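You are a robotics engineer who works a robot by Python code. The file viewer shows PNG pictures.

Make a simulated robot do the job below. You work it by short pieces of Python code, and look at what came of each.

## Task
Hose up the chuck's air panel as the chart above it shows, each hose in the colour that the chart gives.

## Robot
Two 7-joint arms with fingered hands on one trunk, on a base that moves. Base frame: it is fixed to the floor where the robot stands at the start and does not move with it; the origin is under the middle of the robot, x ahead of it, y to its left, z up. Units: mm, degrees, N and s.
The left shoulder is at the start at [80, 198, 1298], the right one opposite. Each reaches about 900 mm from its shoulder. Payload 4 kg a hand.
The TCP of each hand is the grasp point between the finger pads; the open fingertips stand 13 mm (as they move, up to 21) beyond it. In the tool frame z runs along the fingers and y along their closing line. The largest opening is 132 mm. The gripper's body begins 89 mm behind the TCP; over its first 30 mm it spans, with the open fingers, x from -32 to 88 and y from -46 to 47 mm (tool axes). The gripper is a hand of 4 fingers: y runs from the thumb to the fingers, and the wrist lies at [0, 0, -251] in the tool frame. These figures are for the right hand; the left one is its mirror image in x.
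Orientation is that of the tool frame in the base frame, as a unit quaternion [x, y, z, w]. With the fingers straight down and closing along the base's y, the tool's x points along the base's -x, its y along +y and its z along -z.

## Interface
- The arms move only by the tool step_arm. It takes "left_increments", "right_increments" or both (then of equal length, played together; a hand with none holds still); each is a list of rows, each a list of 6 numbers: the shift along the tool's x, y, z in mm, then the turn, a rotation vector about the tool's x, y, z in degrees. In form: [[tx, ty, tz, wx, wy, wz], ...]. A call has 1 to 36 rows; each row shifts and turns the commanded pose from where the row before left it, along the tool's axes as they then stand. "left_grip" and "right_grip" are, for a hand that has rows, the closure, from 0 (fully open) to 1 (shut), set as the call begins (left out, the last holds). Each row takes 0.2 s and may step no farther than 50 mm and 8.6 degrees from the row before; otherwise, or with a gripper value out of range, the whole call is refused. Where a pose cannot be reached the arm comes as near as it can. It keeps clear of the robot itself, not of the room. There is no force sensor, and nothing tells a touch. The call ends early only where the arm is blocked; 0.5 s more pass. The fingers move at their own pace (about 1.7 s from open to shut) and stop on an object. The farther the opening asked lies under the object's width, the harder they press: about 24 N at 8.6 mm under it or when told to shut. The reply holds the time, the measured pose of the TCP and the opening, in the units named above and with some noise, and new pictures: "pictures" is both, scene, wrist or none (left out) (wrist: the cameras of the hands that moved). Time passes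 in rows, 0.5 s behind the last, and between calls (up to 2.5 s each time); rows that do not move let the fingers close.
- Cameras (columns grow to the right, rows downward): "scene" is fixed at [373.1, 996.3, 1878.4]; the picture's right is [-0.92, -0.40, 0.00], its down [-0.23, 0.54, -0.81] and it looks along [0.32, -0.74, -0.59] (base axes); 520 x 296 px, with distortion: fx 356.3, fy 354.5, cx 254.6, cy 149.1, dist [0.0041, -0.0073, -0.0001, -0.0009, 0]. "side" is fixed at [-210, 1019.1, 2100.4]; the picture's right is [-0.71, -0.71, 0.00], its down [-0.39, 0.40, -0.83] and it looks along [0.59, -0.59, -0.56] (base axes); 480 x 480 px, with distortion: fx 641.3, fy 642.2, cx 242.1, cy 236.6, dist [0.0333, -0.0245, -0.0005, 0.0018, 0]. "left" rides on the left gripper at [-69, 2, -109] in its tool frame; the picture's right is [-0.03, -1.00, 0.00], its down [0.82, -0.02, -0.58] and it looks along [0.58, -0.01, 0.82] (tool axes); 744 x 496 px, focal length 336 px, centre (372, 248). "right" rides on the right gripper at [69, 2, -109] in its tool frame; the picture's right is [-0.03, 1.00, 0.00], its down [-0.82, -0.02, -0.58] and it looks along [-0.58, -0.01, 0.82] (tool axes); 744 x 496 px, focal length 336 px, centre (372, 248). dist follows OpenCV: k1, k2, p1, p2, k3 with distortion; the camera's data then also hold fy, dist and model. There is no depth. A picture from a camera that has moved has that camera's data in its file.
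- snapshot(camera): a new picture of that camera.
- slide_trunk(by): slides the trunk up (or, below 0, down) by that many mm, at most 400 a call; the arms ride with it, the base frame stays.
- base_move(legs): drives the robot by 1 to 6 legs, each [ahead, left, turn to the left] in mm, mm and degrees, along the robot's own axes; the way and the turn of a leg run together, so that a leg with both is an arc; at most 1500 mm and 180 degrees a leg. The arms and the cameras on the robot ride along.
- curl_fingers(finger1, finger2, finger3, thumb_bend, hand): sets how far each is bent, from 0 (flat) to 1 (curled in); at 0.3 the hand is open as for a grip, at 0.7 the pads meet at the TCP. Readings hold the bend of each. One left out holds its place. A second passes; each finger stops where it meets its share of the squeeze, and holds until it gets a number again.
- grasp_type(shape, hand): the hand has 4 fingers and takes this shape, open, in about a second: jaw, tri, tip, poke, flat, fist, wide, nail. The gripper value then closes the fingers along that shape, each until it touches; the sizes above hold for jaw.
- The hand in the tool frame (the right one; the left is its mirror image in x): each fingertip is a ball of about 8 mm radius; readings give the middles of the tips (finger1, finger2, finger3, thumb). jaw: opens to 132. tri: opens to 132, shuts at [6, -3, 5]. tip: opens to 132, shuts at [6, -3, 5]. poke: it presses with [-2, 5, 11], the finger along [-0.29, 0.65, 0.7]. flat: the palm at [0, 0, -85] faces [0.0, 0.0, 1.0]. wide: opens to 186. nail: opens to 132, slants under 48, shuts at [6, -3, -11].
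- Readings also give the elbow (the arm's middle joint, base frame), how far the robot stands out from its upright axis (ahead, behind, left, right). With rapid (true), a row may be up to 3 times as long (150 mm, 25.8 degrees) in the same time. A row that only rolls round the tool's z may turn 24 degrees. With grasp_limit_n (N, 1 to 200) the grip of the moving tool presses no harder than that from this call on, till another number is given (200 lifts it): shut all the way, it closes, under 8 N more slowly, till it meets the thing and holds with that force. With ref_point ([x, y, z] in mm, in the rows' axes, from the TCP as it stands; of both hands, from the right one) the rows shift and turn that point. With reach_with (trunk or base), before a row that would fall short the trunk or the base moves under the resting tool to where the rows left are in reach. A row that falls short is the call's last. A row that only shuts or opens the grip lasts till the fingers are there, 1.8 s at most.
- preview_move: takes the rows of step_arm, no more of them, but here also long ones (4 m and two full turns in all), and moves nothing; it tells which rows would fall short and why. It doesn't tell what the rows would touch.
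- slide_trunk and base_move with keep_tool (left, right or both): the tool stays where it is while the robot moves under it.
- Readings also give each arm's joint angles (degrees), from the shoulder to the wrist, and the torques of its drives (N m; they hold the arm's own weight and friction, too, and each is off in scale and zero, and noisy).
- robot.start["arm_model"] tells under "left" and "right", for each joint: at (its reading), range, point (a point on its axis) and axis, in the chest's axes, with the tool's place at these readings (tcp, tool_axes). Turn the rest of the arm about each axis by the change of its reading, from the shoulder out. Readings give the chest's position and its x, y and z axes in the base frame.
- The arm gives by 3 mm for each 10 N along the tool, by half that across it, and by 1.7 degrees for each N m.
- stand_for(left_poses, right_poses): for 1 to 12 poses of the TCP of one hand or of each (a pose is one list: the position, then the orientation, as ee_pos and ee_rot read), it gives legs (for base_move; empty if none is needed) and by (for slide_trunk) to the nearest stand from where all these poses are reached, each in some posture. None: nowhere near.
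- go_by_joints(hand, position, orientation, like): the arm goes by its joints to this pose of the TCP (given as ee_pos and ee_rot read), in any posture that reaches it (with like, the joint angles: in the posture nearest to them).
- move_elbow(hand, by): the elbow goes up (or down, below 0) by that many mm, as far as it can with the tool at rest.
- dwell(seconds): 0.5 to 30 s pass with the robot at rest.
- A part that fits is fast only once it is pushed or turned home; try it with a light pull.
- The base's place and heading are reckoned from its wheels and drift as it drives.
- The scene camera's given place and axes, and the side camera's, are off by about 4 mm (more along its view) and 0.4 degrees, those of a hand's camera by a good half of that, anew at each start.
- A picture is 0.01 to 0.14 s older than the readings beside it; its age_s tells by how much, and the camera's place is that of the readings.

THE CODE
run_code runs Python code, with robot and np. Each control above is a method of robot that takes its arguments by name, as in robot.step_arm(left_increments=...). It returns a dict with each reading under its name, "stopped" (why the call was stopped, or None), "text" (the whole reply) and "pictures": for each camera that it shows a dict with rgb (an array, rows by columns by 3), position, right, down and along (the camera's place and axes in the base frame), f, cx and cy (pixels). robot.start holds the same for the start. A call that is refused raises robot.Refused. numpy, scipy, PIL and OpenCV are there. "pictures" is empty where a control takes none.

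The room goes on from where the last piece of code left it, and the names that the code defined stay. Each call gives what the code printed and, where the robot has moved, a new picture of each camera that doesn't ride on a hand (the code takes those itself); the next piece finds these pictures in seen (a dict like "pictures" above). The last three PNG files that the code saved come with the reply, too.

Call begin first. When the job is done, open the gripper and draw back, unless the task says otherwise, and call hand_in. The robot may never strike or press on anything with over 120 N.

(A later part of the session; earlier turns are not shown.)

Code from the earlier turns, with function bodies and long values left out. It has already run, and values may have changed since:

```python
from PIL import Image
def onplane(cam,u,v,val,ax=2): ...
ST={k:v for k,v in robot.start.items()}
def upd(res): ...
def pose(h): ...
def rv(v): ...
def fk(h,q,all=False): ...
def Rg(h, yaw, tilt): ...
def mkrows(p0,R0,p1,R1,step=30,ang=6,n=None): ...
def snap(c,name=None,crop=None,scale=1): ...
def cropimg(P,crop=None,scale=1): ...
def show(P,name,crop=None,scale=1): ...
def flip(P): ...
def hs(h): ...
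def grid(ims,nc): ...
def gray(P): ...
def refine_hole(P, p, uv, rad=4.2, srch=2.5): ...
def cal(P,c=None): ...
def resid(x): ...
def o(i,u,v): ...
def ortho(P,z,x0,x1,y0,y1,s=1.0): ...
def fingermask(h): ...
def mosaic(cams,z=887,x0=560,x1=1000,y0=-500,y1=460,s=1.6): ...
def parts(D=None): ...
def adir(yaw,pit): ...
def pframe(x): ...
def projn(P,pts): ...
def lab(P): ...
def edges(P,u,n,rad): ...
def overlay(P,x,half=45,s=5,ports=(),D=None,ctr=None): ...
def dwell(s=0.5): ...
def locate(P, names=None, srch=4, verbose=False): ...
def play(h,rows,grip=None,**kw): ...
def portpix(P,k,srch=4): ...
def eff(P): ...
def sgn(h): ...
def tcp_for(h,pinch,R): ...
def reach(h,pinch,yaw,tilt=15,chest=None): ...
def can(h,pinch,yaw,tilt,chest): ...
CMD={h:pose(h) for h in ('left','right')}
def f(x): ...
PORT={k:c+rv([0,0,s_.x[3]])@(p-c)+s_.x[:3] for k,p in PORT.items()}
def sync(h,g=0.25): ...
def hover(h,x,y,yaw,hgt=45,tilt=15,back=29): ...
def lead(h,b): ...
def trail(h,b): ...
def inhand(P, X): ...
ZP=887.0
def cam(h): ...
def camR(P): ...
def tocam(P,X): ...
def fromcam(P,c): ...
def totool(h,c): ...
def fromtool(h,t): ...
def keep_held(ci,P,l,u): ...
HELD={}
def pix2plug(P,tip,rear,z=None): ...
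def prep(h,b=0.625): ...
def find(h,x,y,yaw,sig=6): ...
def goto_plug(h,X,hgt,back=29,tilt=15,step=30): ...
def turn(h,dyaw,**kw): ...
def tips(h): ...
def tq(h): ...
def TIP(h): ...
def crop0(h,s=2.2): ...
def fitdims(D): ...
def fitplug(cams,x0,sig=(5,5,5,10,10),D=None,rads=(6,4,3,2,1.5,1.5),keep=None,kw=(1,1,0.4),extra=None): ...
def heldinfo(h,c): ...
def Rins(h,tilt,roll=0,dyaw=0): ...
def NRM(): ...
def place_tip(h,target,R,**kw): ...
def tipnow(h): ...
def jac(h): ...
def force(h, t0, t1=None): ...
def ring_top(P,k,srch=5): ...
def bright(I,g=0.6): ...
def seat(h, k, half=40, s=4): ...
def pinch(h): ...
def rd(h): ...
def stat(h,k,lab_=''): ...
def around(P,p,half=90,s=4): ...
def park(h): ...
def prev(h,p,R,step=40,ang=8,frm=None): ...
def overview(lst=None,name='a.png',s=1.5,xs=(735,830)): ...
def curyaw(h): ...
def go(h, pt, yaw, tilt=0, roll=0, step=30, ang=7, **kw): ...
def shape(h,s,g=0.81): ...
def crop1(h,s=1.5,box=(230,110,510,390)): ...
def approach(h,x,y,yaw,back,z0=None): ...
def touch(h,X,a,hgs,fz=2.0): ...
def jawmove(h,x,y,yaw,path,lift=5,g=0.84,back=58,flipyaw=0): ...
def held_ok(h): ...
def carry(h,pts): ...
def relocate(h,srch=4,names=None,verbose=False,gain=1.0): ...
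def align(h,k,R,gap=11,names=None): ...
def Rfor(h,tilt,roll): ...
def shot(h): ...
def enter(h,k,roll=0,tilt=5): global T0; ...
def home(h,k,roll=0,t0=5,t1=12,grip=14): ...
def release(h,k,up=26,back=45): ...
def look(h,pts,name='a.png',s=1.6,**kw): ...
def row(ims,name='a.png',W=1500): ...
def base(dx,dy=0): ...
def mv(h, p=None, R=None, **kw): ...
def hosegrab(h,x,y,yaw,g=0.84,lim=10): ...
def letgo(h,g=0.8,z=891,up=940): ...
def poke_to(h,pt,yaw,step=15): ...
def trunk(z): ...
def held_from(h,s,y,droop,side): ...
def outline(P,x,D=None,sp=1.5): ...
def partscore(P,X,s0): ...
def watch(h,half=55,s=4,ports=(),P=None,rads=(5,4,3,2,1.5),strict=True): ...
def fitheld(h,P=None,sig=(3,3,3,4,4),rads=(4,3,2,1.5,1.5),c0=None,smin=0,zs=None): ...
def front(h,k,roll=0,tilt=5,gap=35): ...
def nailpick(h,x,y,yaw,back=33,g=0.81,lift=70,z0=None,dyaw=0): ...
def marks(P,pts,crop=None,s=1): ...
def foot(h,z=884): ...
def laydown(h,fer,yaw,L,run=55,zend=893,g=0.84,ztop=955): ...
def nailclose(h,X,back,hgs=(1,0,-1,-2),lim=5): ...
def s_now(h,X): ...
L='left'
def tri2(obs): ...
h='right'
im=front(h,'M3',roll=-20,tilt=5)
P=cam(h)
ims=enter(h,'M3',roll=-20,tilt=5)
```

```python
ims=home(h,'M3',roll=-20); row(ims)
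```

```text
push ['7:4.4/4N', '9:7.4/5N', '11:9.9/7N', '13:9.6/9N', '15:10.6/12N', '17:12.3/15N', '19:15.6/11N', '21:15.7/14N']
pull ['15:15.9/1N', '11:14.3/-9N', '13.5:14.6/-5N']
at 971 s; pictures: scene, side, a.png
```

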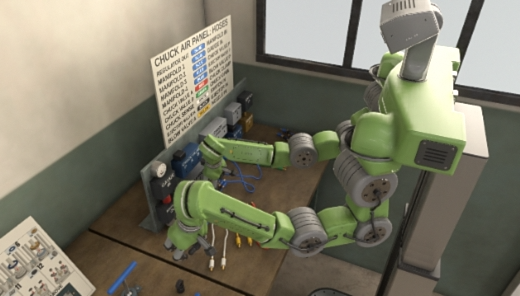

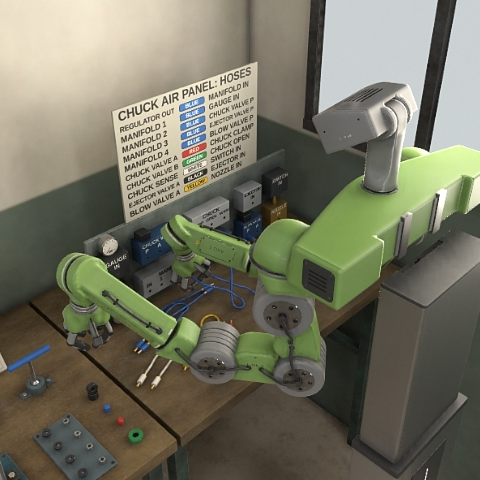

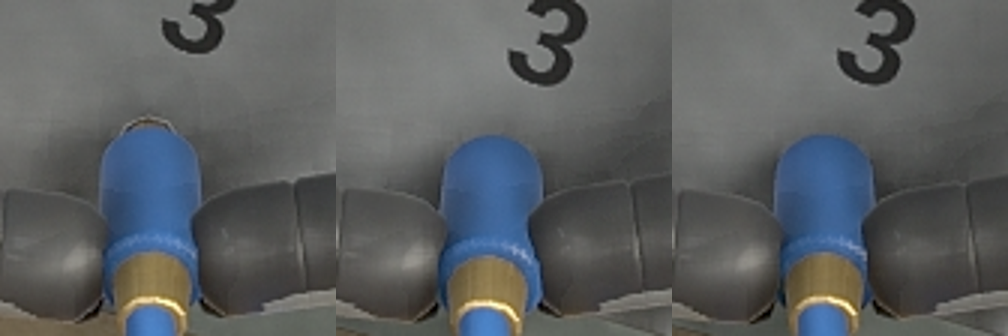

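```python
P,im=release(h,'M3'); im.save('b.png')
go(h,[880,90,1030],0,step=25); P3=cam(h)
go(h,[860,170,1030],0,step=30); P4=cam(h)
row([cropimg(P3,None,1),cropimg(P4,None,1)],'a.png')
```

```text
right at [892.   83.5 980.2] err [-0.92  4.18  2.77] [ 0.05 -0.11  0.39] w 25.3 q [-29.  17.  48.  47. 103. 138.  55.]
M3 seated depth 12.1 q 0.79 ports 5
right at [ 842.   173.3 1017.4] err [ 0.   3.3 -2.1] [-0.23  0.   -0.11] w 24.7 q [-29.  19.  56.  39. 116. 152.  56.]
at 977 s; pictures: scene, side, b.png, a.png
```

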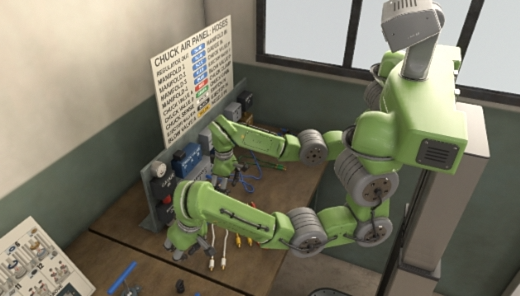

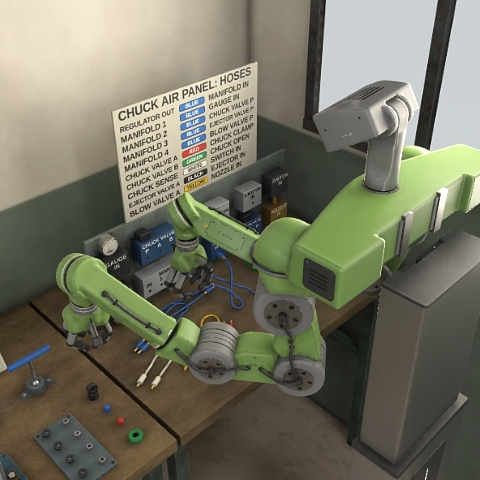

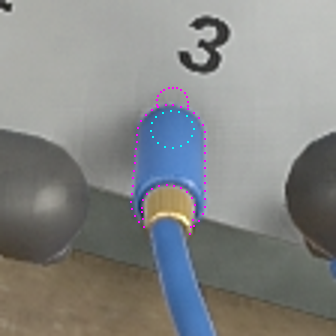

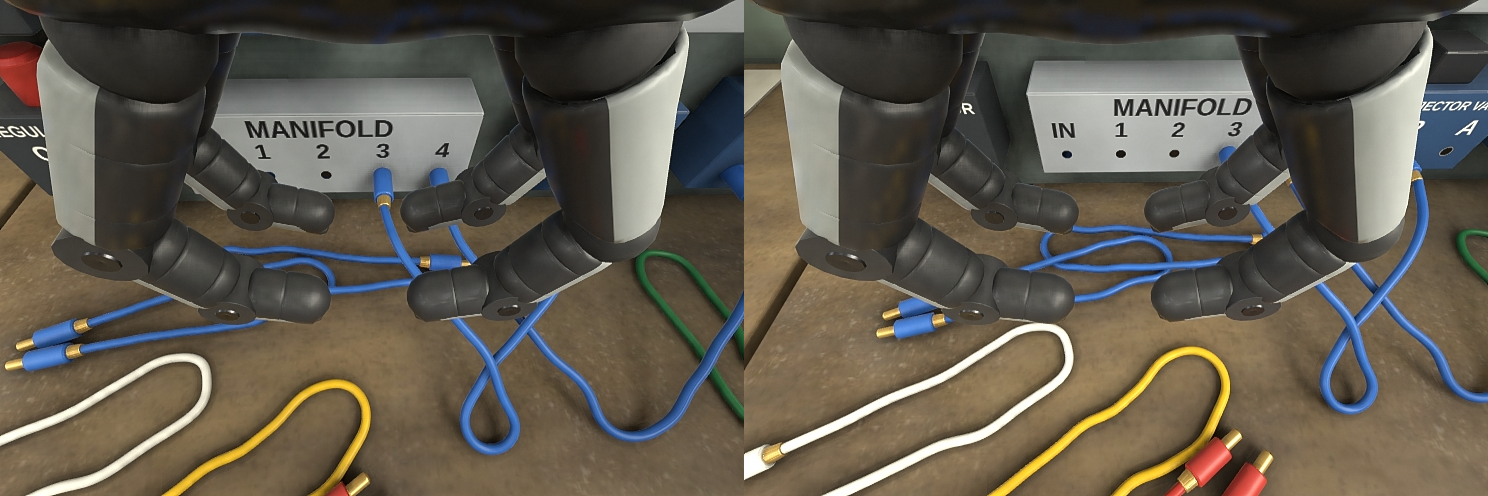

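```python
go('right',[830,-200,1040],0,step=40)
go(L,[800,330,1070],0,step=40)
base(-90,0); 
print(pinch(L),pinch('right'))
cams=look(L,[(760,330,1030),(790,190,1030),(720,190,1010),(720,60,1010),(800,60,1040)],name='a.png',s=2.2,x0=580,x1=1000,y0=-220,y1=440)
```

```text
Traceback (most recent call last):
  File "code124", line 2, in <module>
    go(L,[800,330,1070],0,step=40)
    ~~^^^^^^^^^^^^^^^^^^^^^^^^^^^^
  File "code59", line 11, in go
    mv(h,tcp_for(h,c0+(pt-c0)*f,R),R,step=step,ang=ang,**kw)
    ~~^^^^^^^^^^^^^^^^^^^^^^^^^^^^^^^^^^^^^^^^^^^^^^^^^^^^^^
  File "code72", line 16, in mv
    return mv_old(h,p,R,**kw)
  File "code58", line 7, in mv
    if 'fall short' in r_['text']: raise RuntimeError('preview: '+r_['text'].split('\n')[0]+' | to '+str(p))
                                   ^^^^^^^^^^^^^^^^^^^^^^^^^^^^^^^^^^^^^^^^^^^^^^^^^^^^^^^^^^^^^^^^^^^^^^^^^
RuntimeError: preview: left hand would fall short: row 2, 3, 4, 5 (row 2: joint 3, 6 at its end (1 is at the shoulder); short by 28.0 mm and 4.0 degrees; the last pose is in reach with the trunk moved by 50.0 mm; with reach_with the robot looks for a place from which the rows are in reach) | to [ 782.  330. 1075.]
at 980 s; pictures: scene, side
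```

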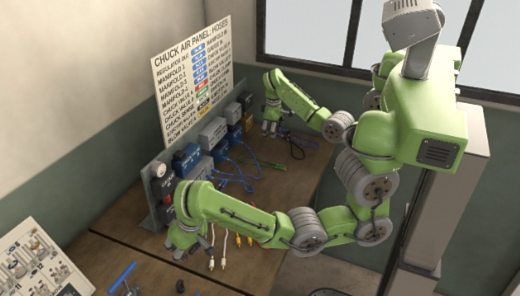

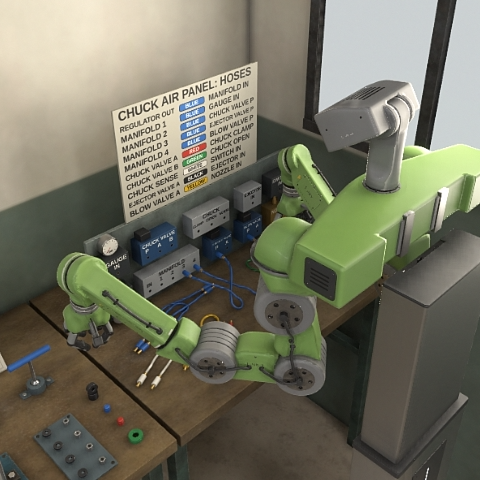

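```python
base(-120,0); trunk(1380)
go(L,[740,330,1080],0,tilt=10,step=40)
cams=look(L,[(760,330,1030),(790,190,1030),(720,190,1010),(720,60,1010),(800,60,1040)],name='a.png',s=2.2,x0=580,x1=1000,y0=-220,y1=440)
```

```text
base [184.6, 113.7, 0.5] chest [182.9, 112.3, 1345.6]
chest [186.5, 112.4, 1377.7]
left at [ 697.6  189.9 1013.8] err [-4.4 -0.1 -1.2] [-0.23 -0.46 -0.  ] w 131.9 q [-16.  -2.  63.  54. 118. 151.  43.]
at 993 s; pictures: scene, side, a.png
```

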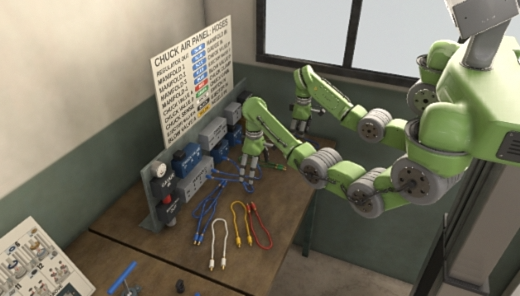

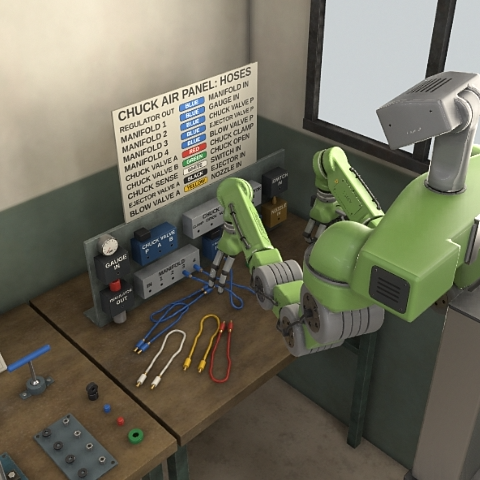

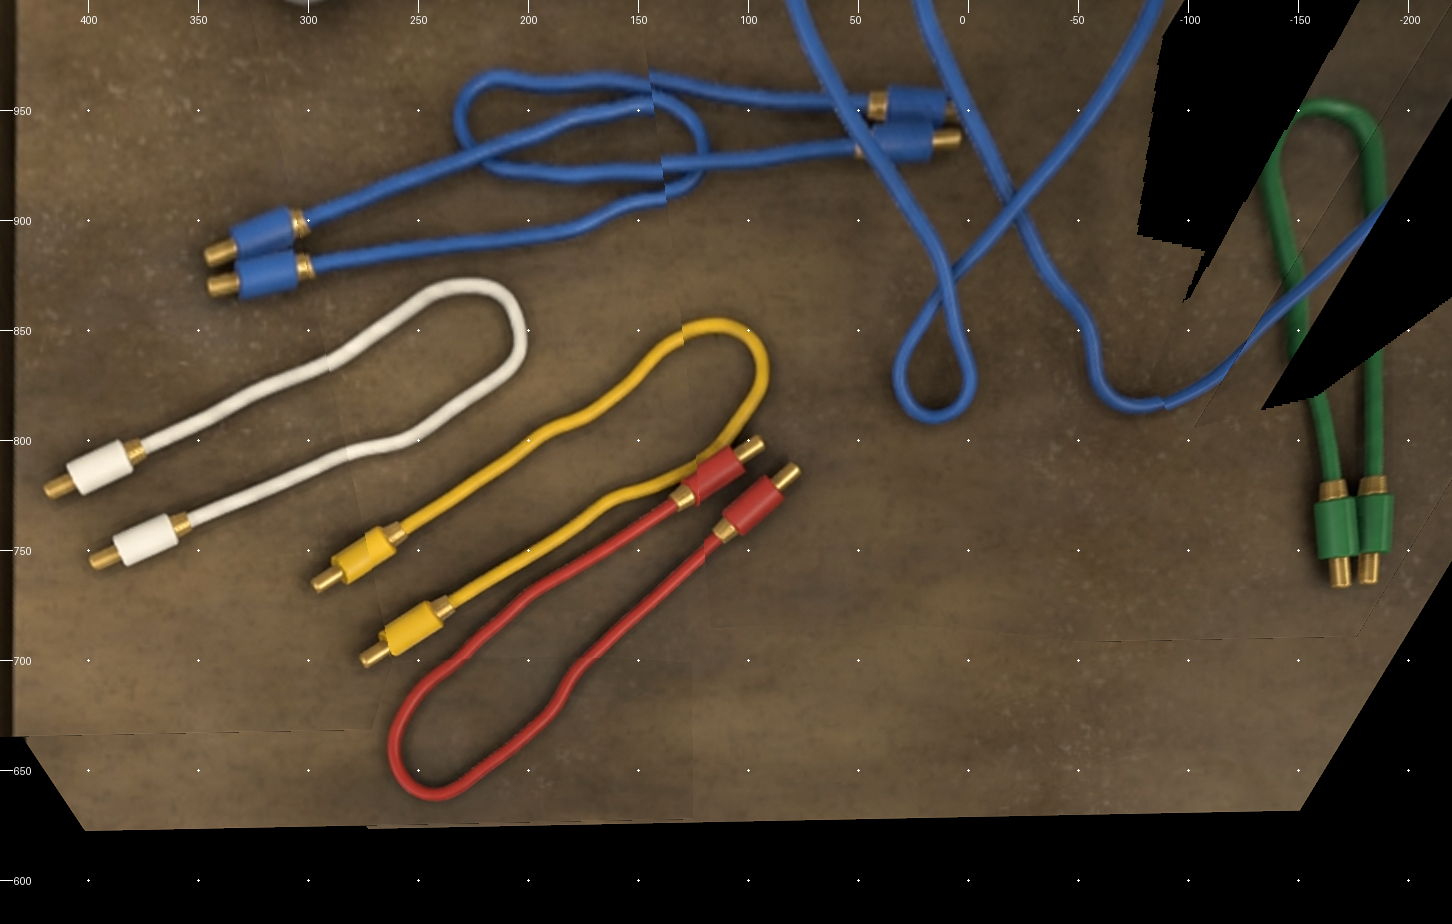

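```python
ims=hosegrab(L,841,141,-50); print(tips(L)[:,1])
go(L,[835,135,960],-50,step=15); ims.append(crop1(L,1.2))
trunk(1500); ims.append(crop1(L,1.2)); print(pinch(L)); row(ims)
```

```text
down at 1.0 Fz -2.3
[ 7.9  6.1 -5.2 -3.4]
chest [187.6, 110.0, 1429.7]
[ 835.19  134.34 1040.47]
at 1007 s; pictures: scene, side, a.png
```

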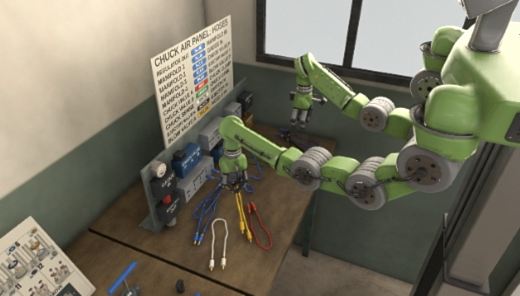

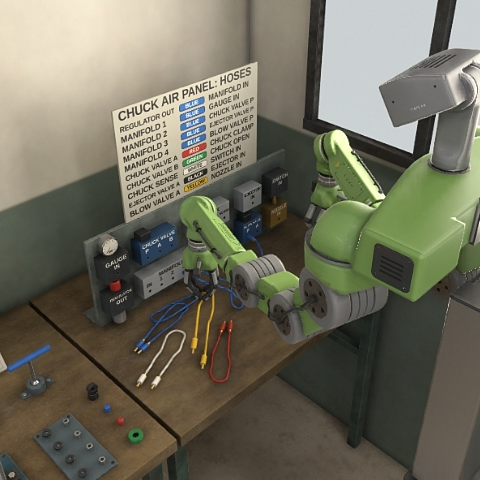

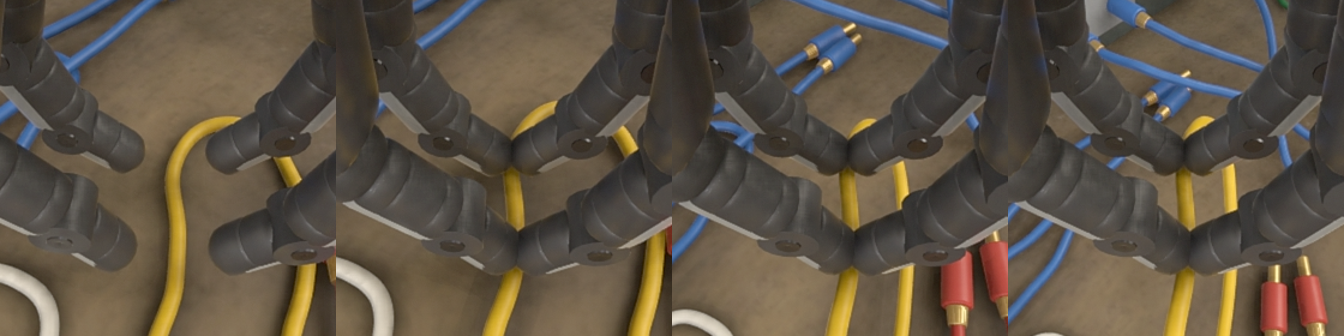

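```python
def trunk(z):
    z=min(z,1425); d=z-ST['chest position'][2]
    if abs(d)<8: return
    a={k:pose(k)[0] for k in CMD}; upd(robot.slide_trunk(by=float(d)))
    for k in CMD: CMD[k]=(CMD[k][0]+pose(k)[0]-a[k],CMD[k][1]); sync(k,0.5)
    print('chest',ST['chest position'])
for k in CMD: CMD[k]=pose(k)
print(pinch(L),pinch('right'),ST['right_joint angles'])
go('right',[700,-330,1120],0,tilt=10,step=40)
go(L,[790,140,1100],-60,step=18); print(tips(L)[:,1]); ims=[crop1(L,1.2)]
row(ims)
```

```text
[ 835.58  134.22 1006.8 ] [ 708.12 -200.95 1123.26] [15.6, -8.9, 88.4, 35.9, 114.2, 154.7, 8.7]
[ 7.9  7.6 -5.2 -3.4]
at 1011 s; pictures: scene, side, a.png
```

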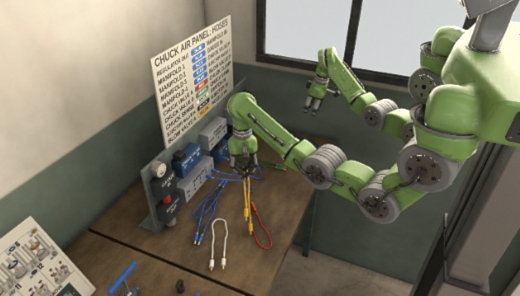

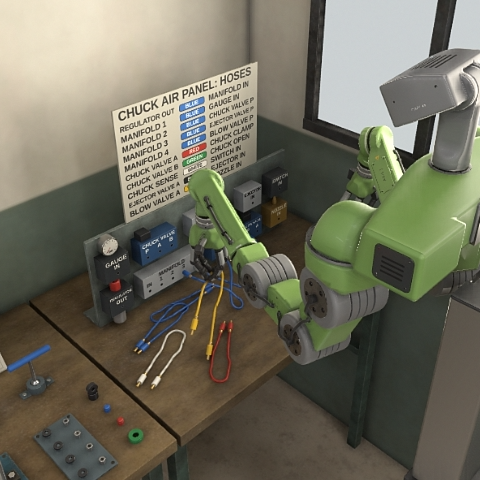

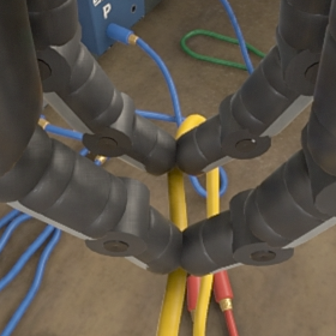

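```python
def fixed(box_side=(150,230,330,410),box_scene=(190,130,310,250),name='b.png'):
    S=robot.snapshot(camera='side')['pictures']['side']; C=robot.snapshot(camera='scene')['pictures']['scene']
    a=Image.fromarray(S['rgb']).crop(box_side).resize((720,720),Image.BICUBIC); b=Image.fromarray(C['rgb']).crop(box_scene).resize((720,720),Image.BICUBIC)
    row([a,b],name); return S,C
go(L,[760,100,1120],-90,step=18,ang=6)
go(L,[720,-20,1120],-175,step=18,ang=6); dwell(1); print(tips(L)[:,1],ST['left_joint angles'])
S,C=fixed()
```

```text
[ 6.1  7.6 -5.2 -4.2] [-35.0, 37.5, 53.5, 14.1, 131.3, 132.8, -98.8]
at 1019 s; pictures: scene, side, b.png
```

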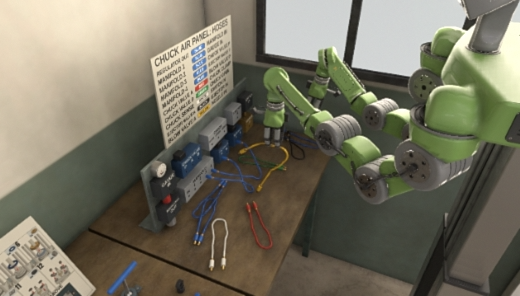

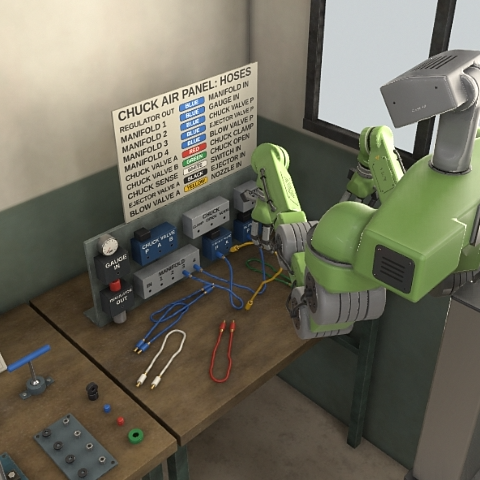

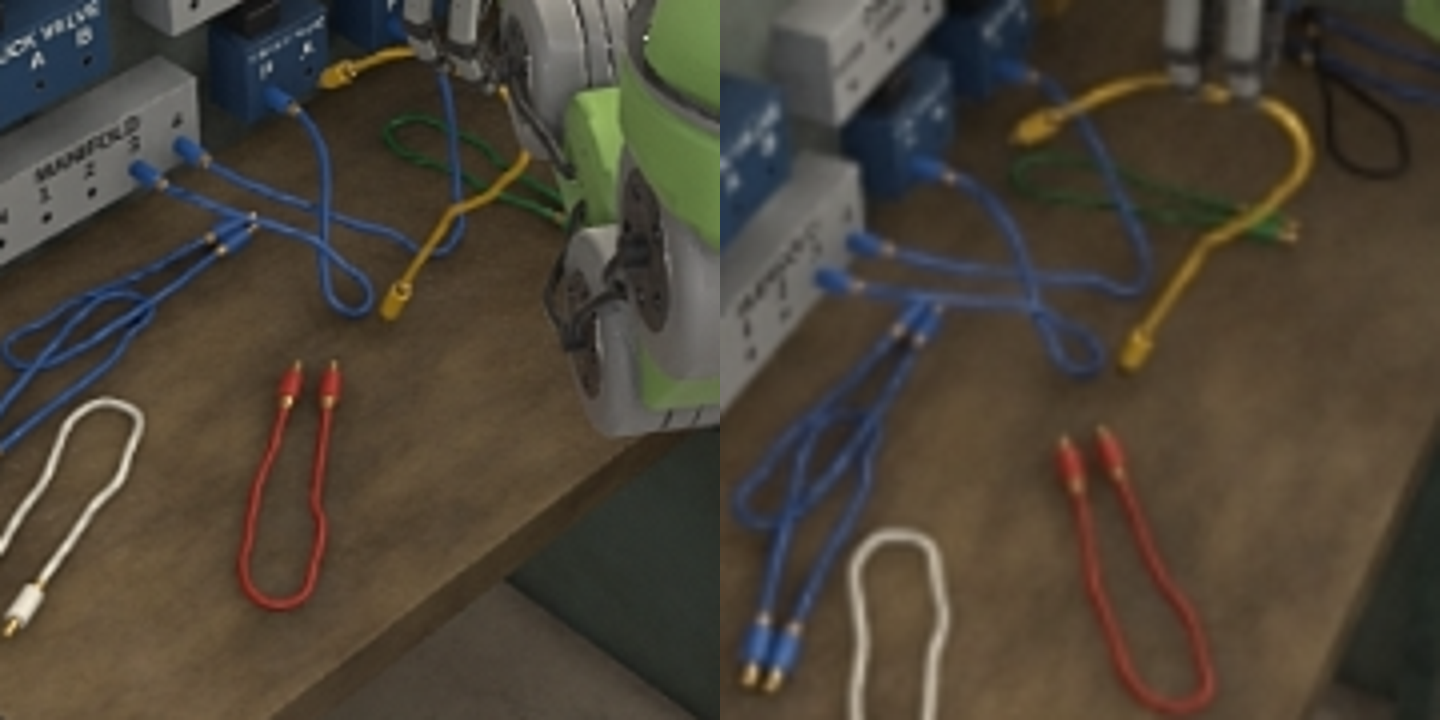

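```python
go(L,[700,-60,1060],-180,step=15); go(L,[640,-65,975],-180,step=12); go(L,[585,-70,915],-180,step=10); go(L,[555,-70,893],-180,step=8)
P=cam(L); show(P,'a.png'); S,C=fixed((190,230,370,410),(220,130,340,250))
```

```text
at 1027 s; pictures: scene, side, a.png, b.png
```

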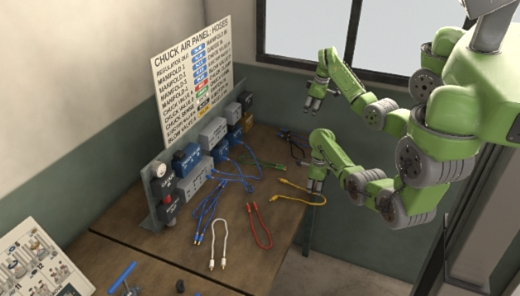

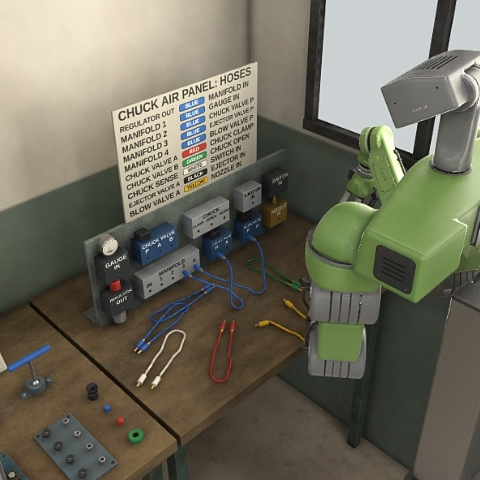

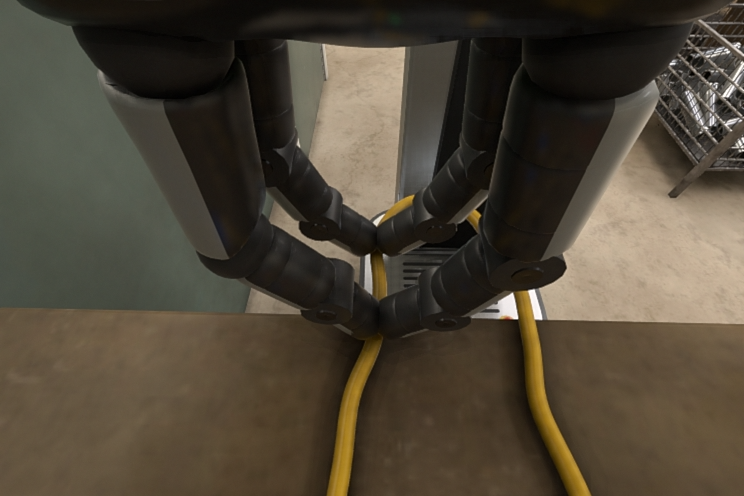

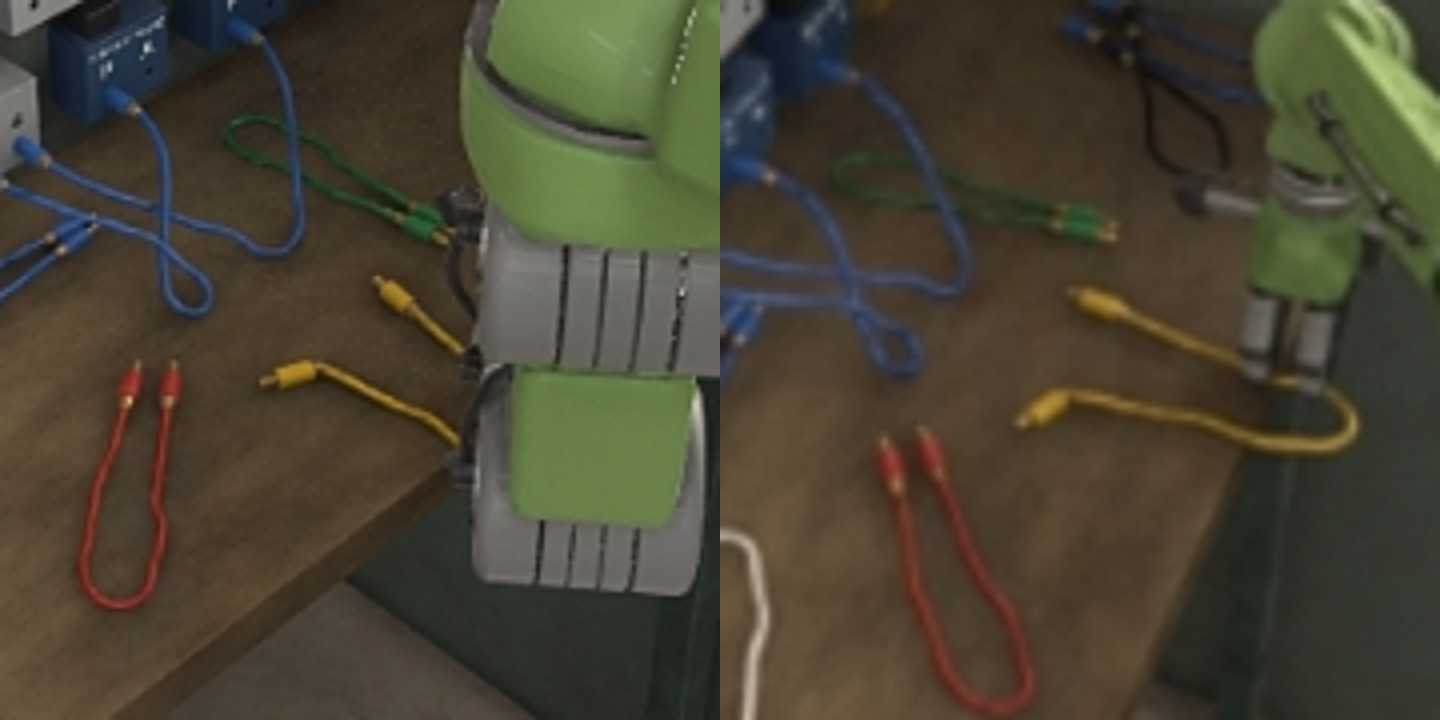

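```python
go(L,[555,-70,888],-180,step=5); play(L,[[0]*6],grip=0.8,grasp_limit_n=20); go(L,[565,-70,950],-180,step=12)
go(L,[670,20,1000],0,step=30,ang=8); trunk(1360)
cams=look(L,[(690,30,990),(690,-70,990)],name='a.png',s=3,x0=560,x1=860,y0=-220,y1=160)
```

```text
chest [186.4, 111.1, 1361.8]
at 1042 s; pictures: scene, side, a.png
```

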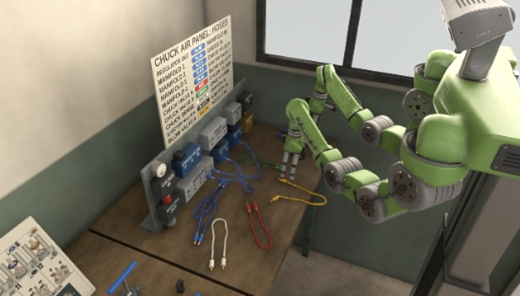

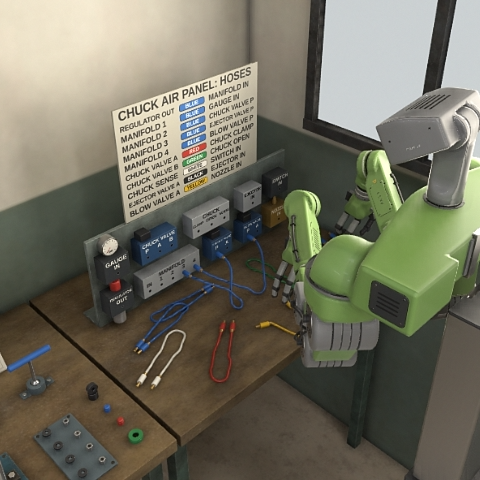

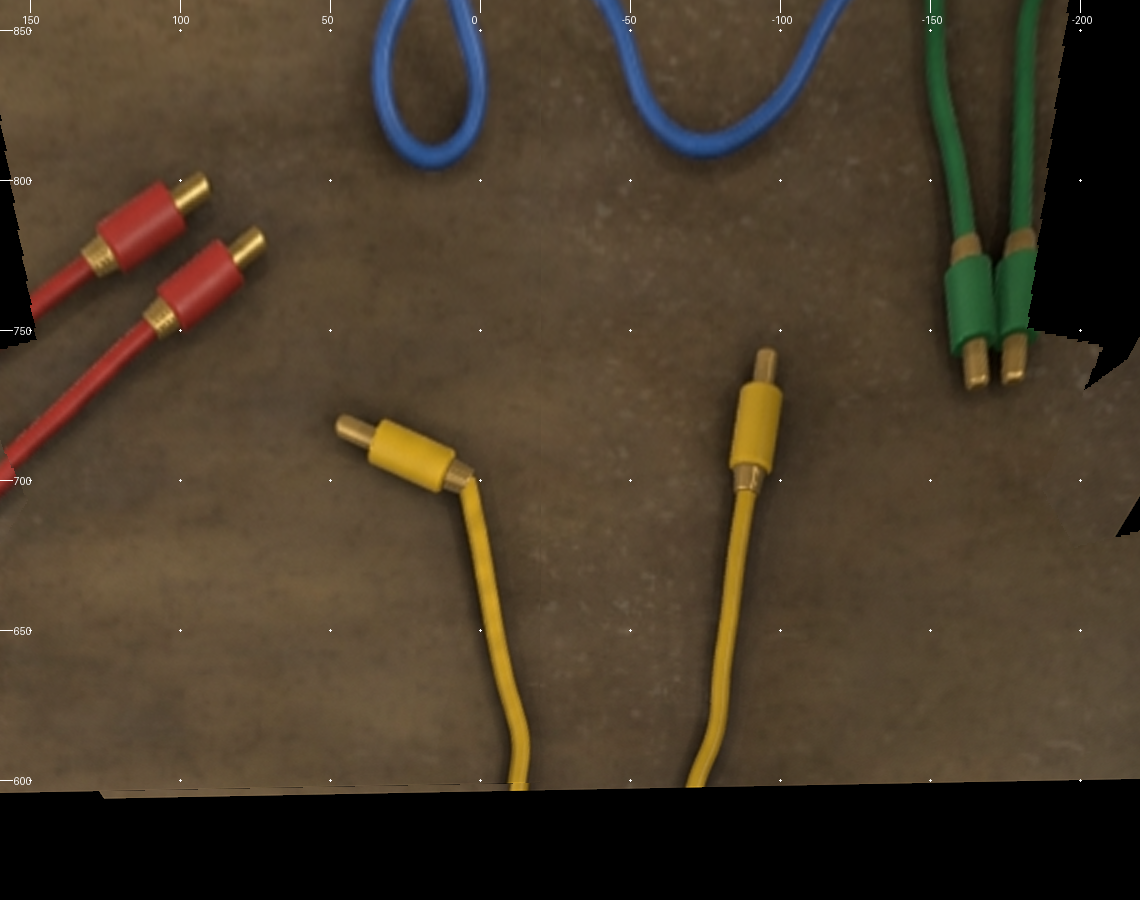

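```python
R_='right'
go(L,[700,260,1000],0,step=40); go(R_,[700,-80,1010],0,step=40)
base(25,-130)
ims=nailpick(R_,743,-96,-7,lift=35); row(ims)
```

```text
right at [681.4 -74.9 997.9] err [-0.6  5.1 -1.6] [-0.11  0.    0.  ] w 24.7 q [ -1. -13.  70.  58. 116. 153.  27.]
base [211.3, -18.6, 0.6] chest [213.4, -23.6, 1380.6]
right at [690.2 -85.9 939.4] err [-2.18  3.88 -2.1 ] [-0.22  0.13 -0.22] w 24.7 q [-18.  -6.  49.  69. 122. 145.  58.]
plug [745.44 -99.22 887.02  -8.65   0.02] q 0.84
plug [745.   -99.46 887.05  -8.73   0.02] q 0.82
down at 0 [np.float64(-0.1), np.float64(-3.0)]
held q 0.98 s 31.0 y 0.2 z -10.9 droop 0.1 side 1.5
held q 0.98 s 30.9 y 0.2 z -10.9 droop 0.6 side 1.5
[  8.2  12.6 -13.3  -9.8]
at 1058 s; pictures: scene, side, a.png
```

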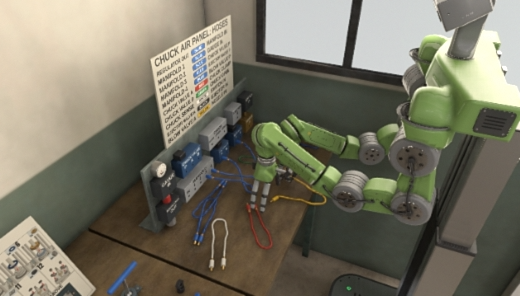

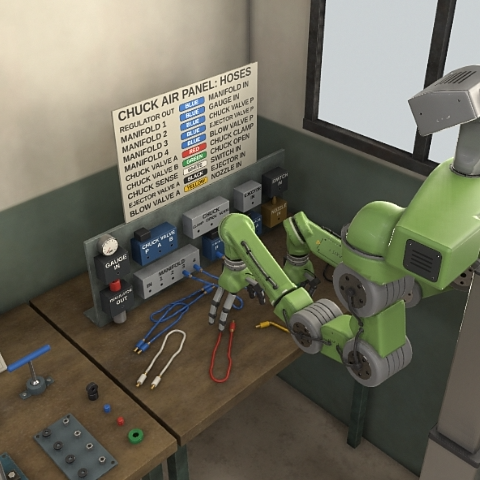

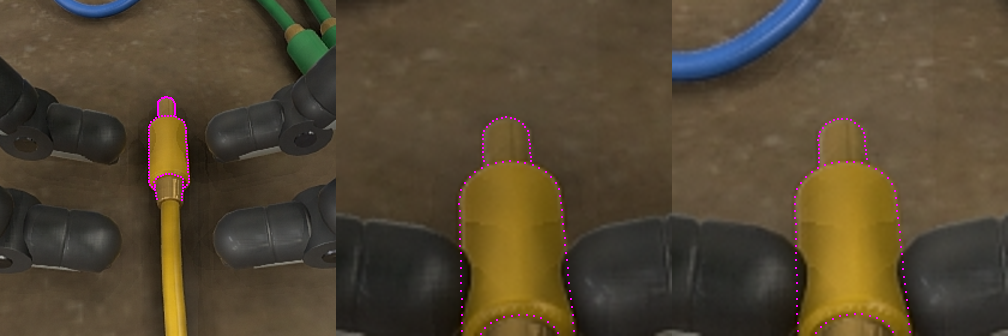

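```python
go(R_,[705,-148,925],-18,roll=20,step=12,ang=5); held_ok(R_)
shape(L,'nail',0.69); print(tips(L)[:,1])
go(L,[705,15,940],35,step=25,ang=8); P=cam(L); show(P,'a.png',scale=1.5)
```

```text
[ 27.2  28.  -27.4 -28.8]
at 1066 s; pictures: scene, side, a.png
```

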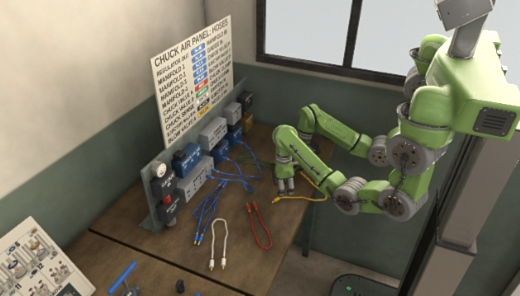

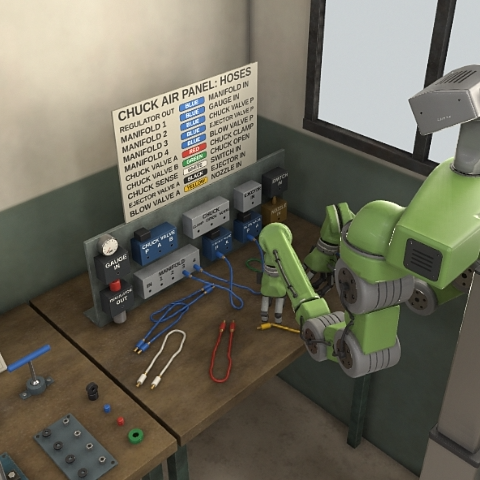

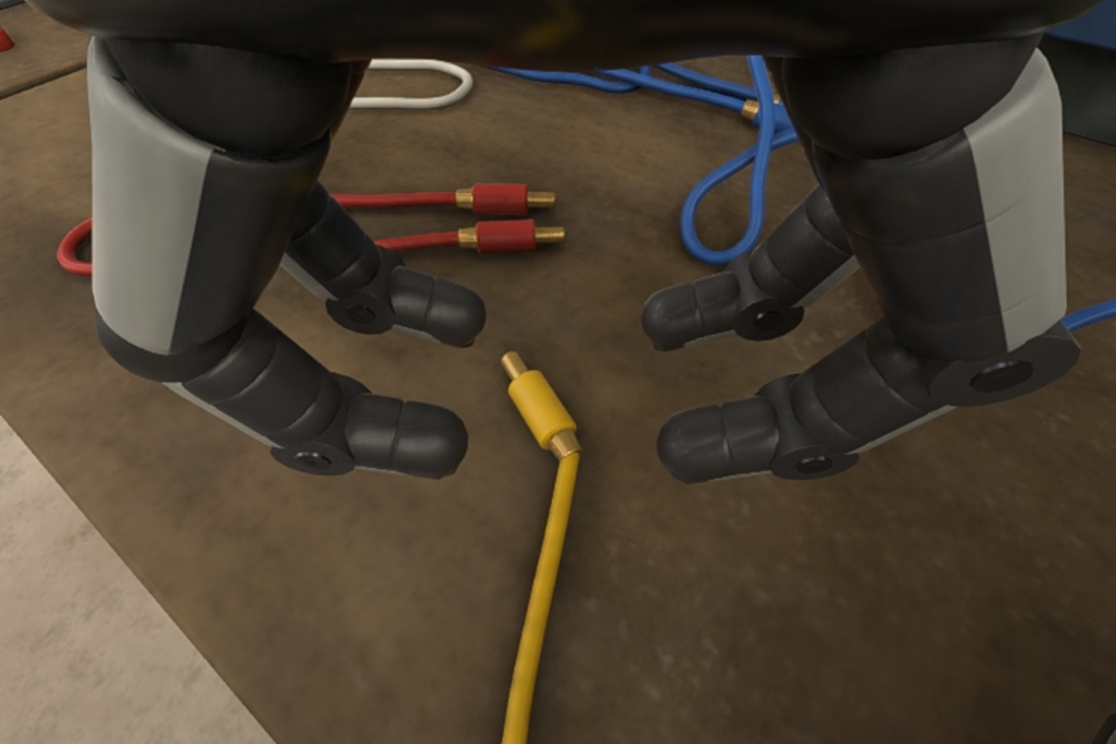

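```python
def kinkpick(h,X,hy,back=33.5,lift=35,fr=0.45):
    kink=(X[3]-hy+180)%360-180; yh=hy+fr*kink; n=adir(yh+90,0)
    def pt(X,hg):
        f=X[:3]-47.5*adir(X[3],0); lat=0.5*(14*np.tan(np.radians(X[3]-yh))+22*np.tan(np.radians(fr*kink)))*0.6
        p=f+(47.5-back)*adir(yh,0)+lat*n; p[2]=ZP+hg; return p
    go(h,pt(X,18),yh); P=cam(h); X,q=fitplug([P],X,sig=(3,3,0.2,5,0.5)); print('plug',X,'q %.2f'%q,'kink %.0f yaw %.0f'%(kink,yh))
    if q<0.33: show(P,'a.png'); raise RuntimeError('plug not found')
    go(h,pt(X,4.5),yh); t0=tq(h); log=[]; ims=[crop1(h,1.2)]
    for hg in (1,0,-1,-2):
        R=CMD[h][1]; mv(h,tcp_for(h,pt(X,hg),R),R); F=force(h,t0); log.append(round(F[2],1))
        if hg<=0 and F[2]<-3: break
    print('down at',hg,log)
    play(h,[[0]*6],grip=1.0,grasp_limit_n=5); dwell(2.0); HELD[h]=held_from(h,back,0,1,0); ims.append(crop1(h,1.2)); row(ims,'c.png')
    mv(h,CMD[h][0]+[0,0,16],step=8); ims.append(watch(h,56,3,rads=(8,6,4,3,2,1.5)))
    mv(h,CMD[h][0]+[0,0,lift-16],step=12); ims.append(watch(h,56,3)); print(tips(h)[:,1]); return ims
def seeplug(P,tip,rear,hose=None,s=1.5):
    x,y,yw=pix2plug(P,np.array(tip)/s,np.array(rear)/s); X,q=fitplug([P],[x,y,ZP,yw,0],sig=(4,4,0.2,6,0.5)); hy=None
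    if hose is not None:
        f=X[:3]-47.5*adir(X[3],0); b=onplane(P,hose[0]/s,hose[1]/s,885.5); hy=np.degrees(np.arctan2(*(f-b)[1::-1]))
    print('plug',X,'q %.2f'%q,'hose',hy); return X,hy
X,hy=seeplug(P,(509,355),(569,453),(550,560))
ims=kinkpick(L,X,hy); row(ims)
```

```text
plug [713.94  48.27 886.99  65.14  -0.02] q 0.86 hose 24.558527486145124
plug [712.25  49.26 887.    65.67  -0.03] q 0.85 kink 41 yaw 43
down at 0 [np.float64(-1.5), np.float64(-4.1)]
held q 0.97 s 30.9 y -1.0 z -9.9 droop 0.4 side -0.4
held q 0.98 s 30.7 y -1.0 z -10.1 droop 0.5 side -0.4
[  5.6  12.9 -12.9 -11.2]
at 1073 s; pictures: scene, side, c.png, a.png
```

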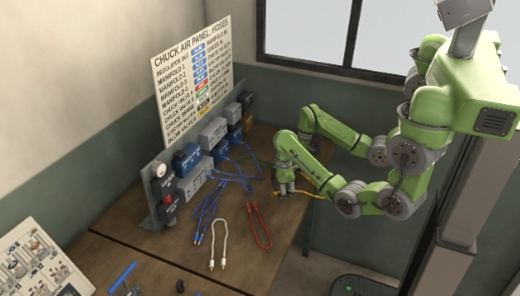

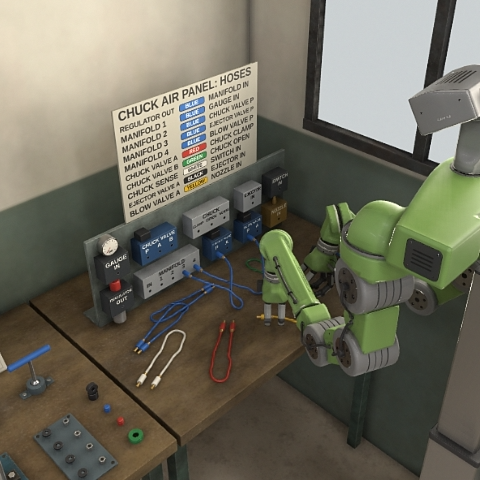

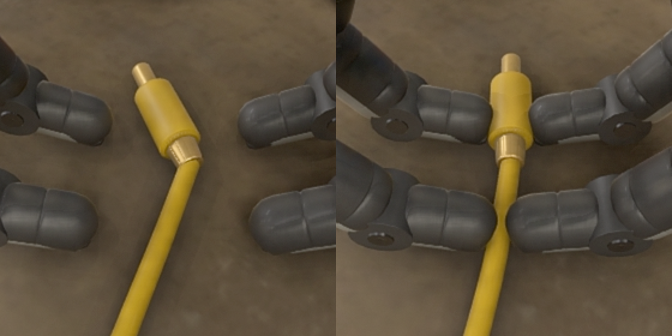

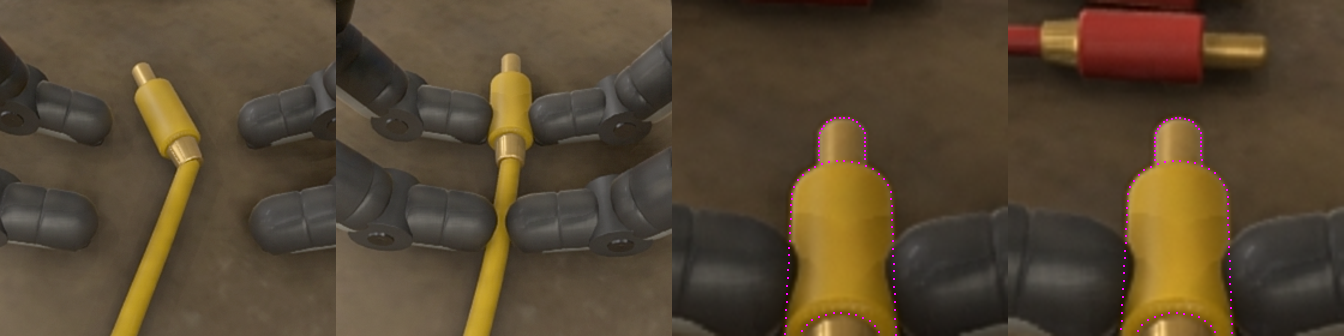

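```python
def go2(l=None,r=None,step=18,ang=5):
    # both hands together: each is (x,y,z,yaw[,tilt[,roll]])
    T={}; n=1
    for h,w in (('left',l),('right',r)):
        if w is None: continue
        w=list(w)+[0,0]; R=rv([0,0,w[3]])@rv([w[5],0,0])@Rg(h,0,w[4]); p=tcp_for(h,w[:3],R); T[h]=(p,R)
        n=max(n,len(mkrows(*CMD[h],p,R,step,ang)))
    n=min(n,36); a={h+'_increments':mkrows(*CMD[h],*T[h],n=n) for h in T}
    r_=robot.preview_move(**a)
    if 'fall short' in r_['text']: raise RuntimeError('preview: '+r_['text'][:500])
    res=upd(robot.step_arm(**a))
    if res.get('stopped') or 'out of reach' in res['text']:
        for h in T: CMD[h]=pose(h)
        raise RuntimeError('stopped '+str(res.get('stopped'))+res['text'][:300])
    for h in T: CMD[h]=T[h]; sync(h,0.3)
go2((730,10,1020,10),(730,-190,1020,-10)); held_ok(L); held_ok(R_)
go2((770,-30,1060,0,5),(770,-240,1050,0,5)); base(100,10); held_ok(L); held_ok(R_)
print(pinch(L),pinch(R_)); ims=[watch(L,56,3),watch(R_,56,3)]; row(ims)
row([cropimg(cam(L),None,1),cropimg(cam(R_),None,1)],'b.png')
```

```text
base [312.2, -8.9, 0.4] chest [316.1, -12.5, 1384.9]
[ 874.38  -20.56 1059.52] [ 873.59 -230.21 1049.5 ]
held q 0.99 s 30.7 y -1.0 z -10.1 droop 1.0 side 1.4
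held q 0.92 s 30.8 y 0.1 z -10.8 droop 1.5 side 2.5
at 1082 s; pictures: scene, side, a.png, b.png
```

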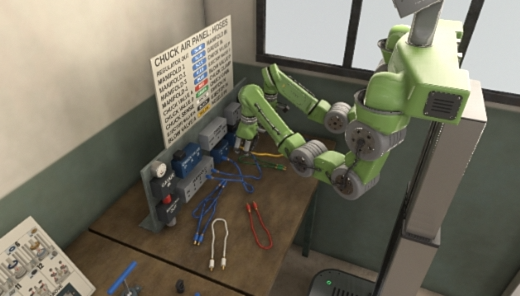

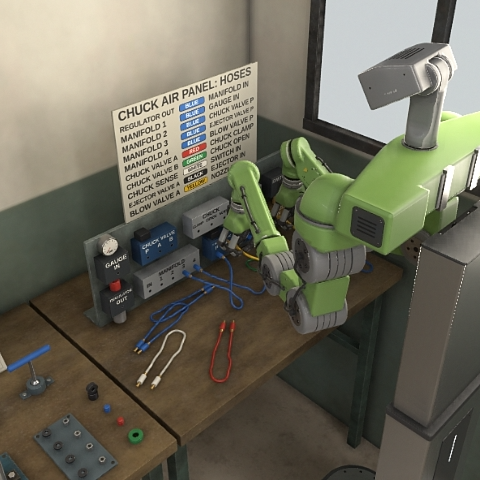

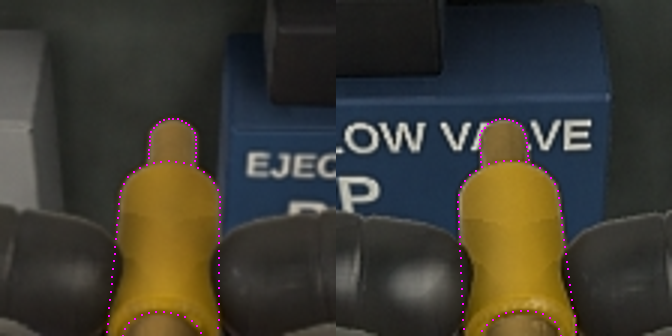

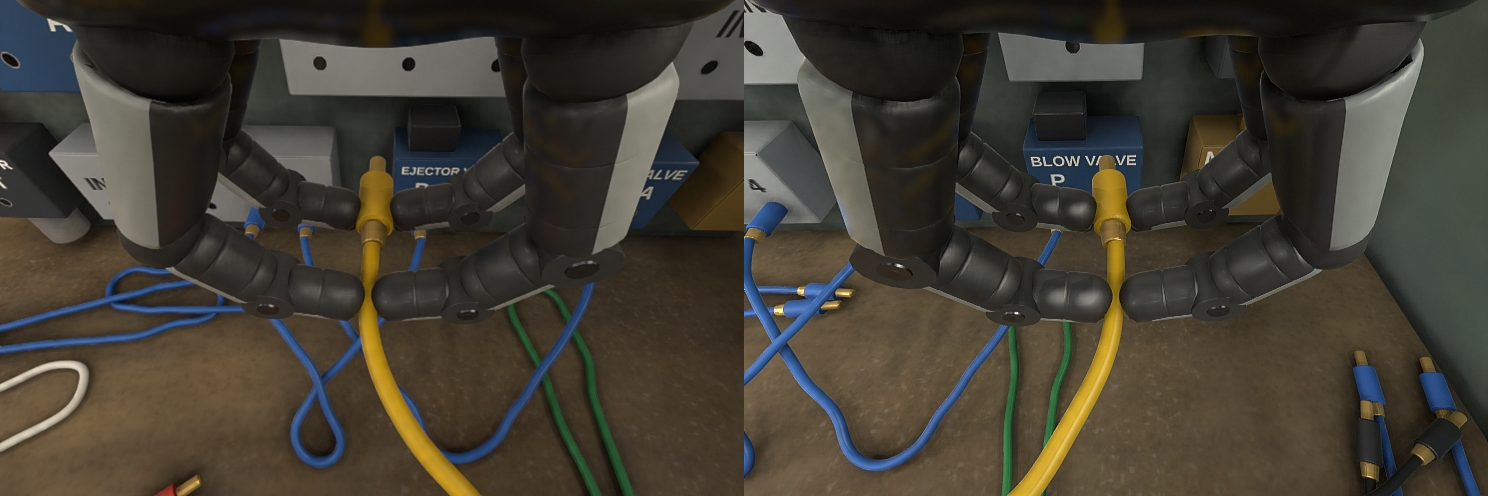

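```python
go2((880,-60,1050,0,5),(880,-240,990,0,5,20)); print(ST['right_elbow'] if 'right_elbow' in ST else [k for k in ST])
im=front(R_,'BA',roll=20,tilt=5); ims=enter(R_,'BA',roll=20,tilt=5); row([im]+ims); show(cam(R_),'b.png')
```

```text
[548.0, -252.7, 1133.8]
ports 1 shift [-0.8  -1.87 -1.64]
held q 0.96 s 30.6 y 0.1 z -10.6 droop 0.6 side 2.5
right at [ 923.5 -227.2  943.6] err [-0.07  2.29  2.95] [-0.04 -0.29  0.02] w 6.3 q [ 12.  20.  30.  56. 155. 128.  42.]
align BA [([-0.1, 0.4, -0.1], 1), ([-0.3, 0.5, -0.3], 1), ([0.1, 0.5, 0.2], 1)]
held q 0.96 s 30.7 y 0.1 z -10.9 droop 1.6 side 2.5
tip moved in hand [-0.18 -0.    0.28]
cmd 2 depth 1.3 F [-0.84 -0.71  0.95]
cmd 5 depth 5.0 F [ 0.84 -0.48  0.55]
at 1090 s; pictures: scene, side, a.png, b.png
```

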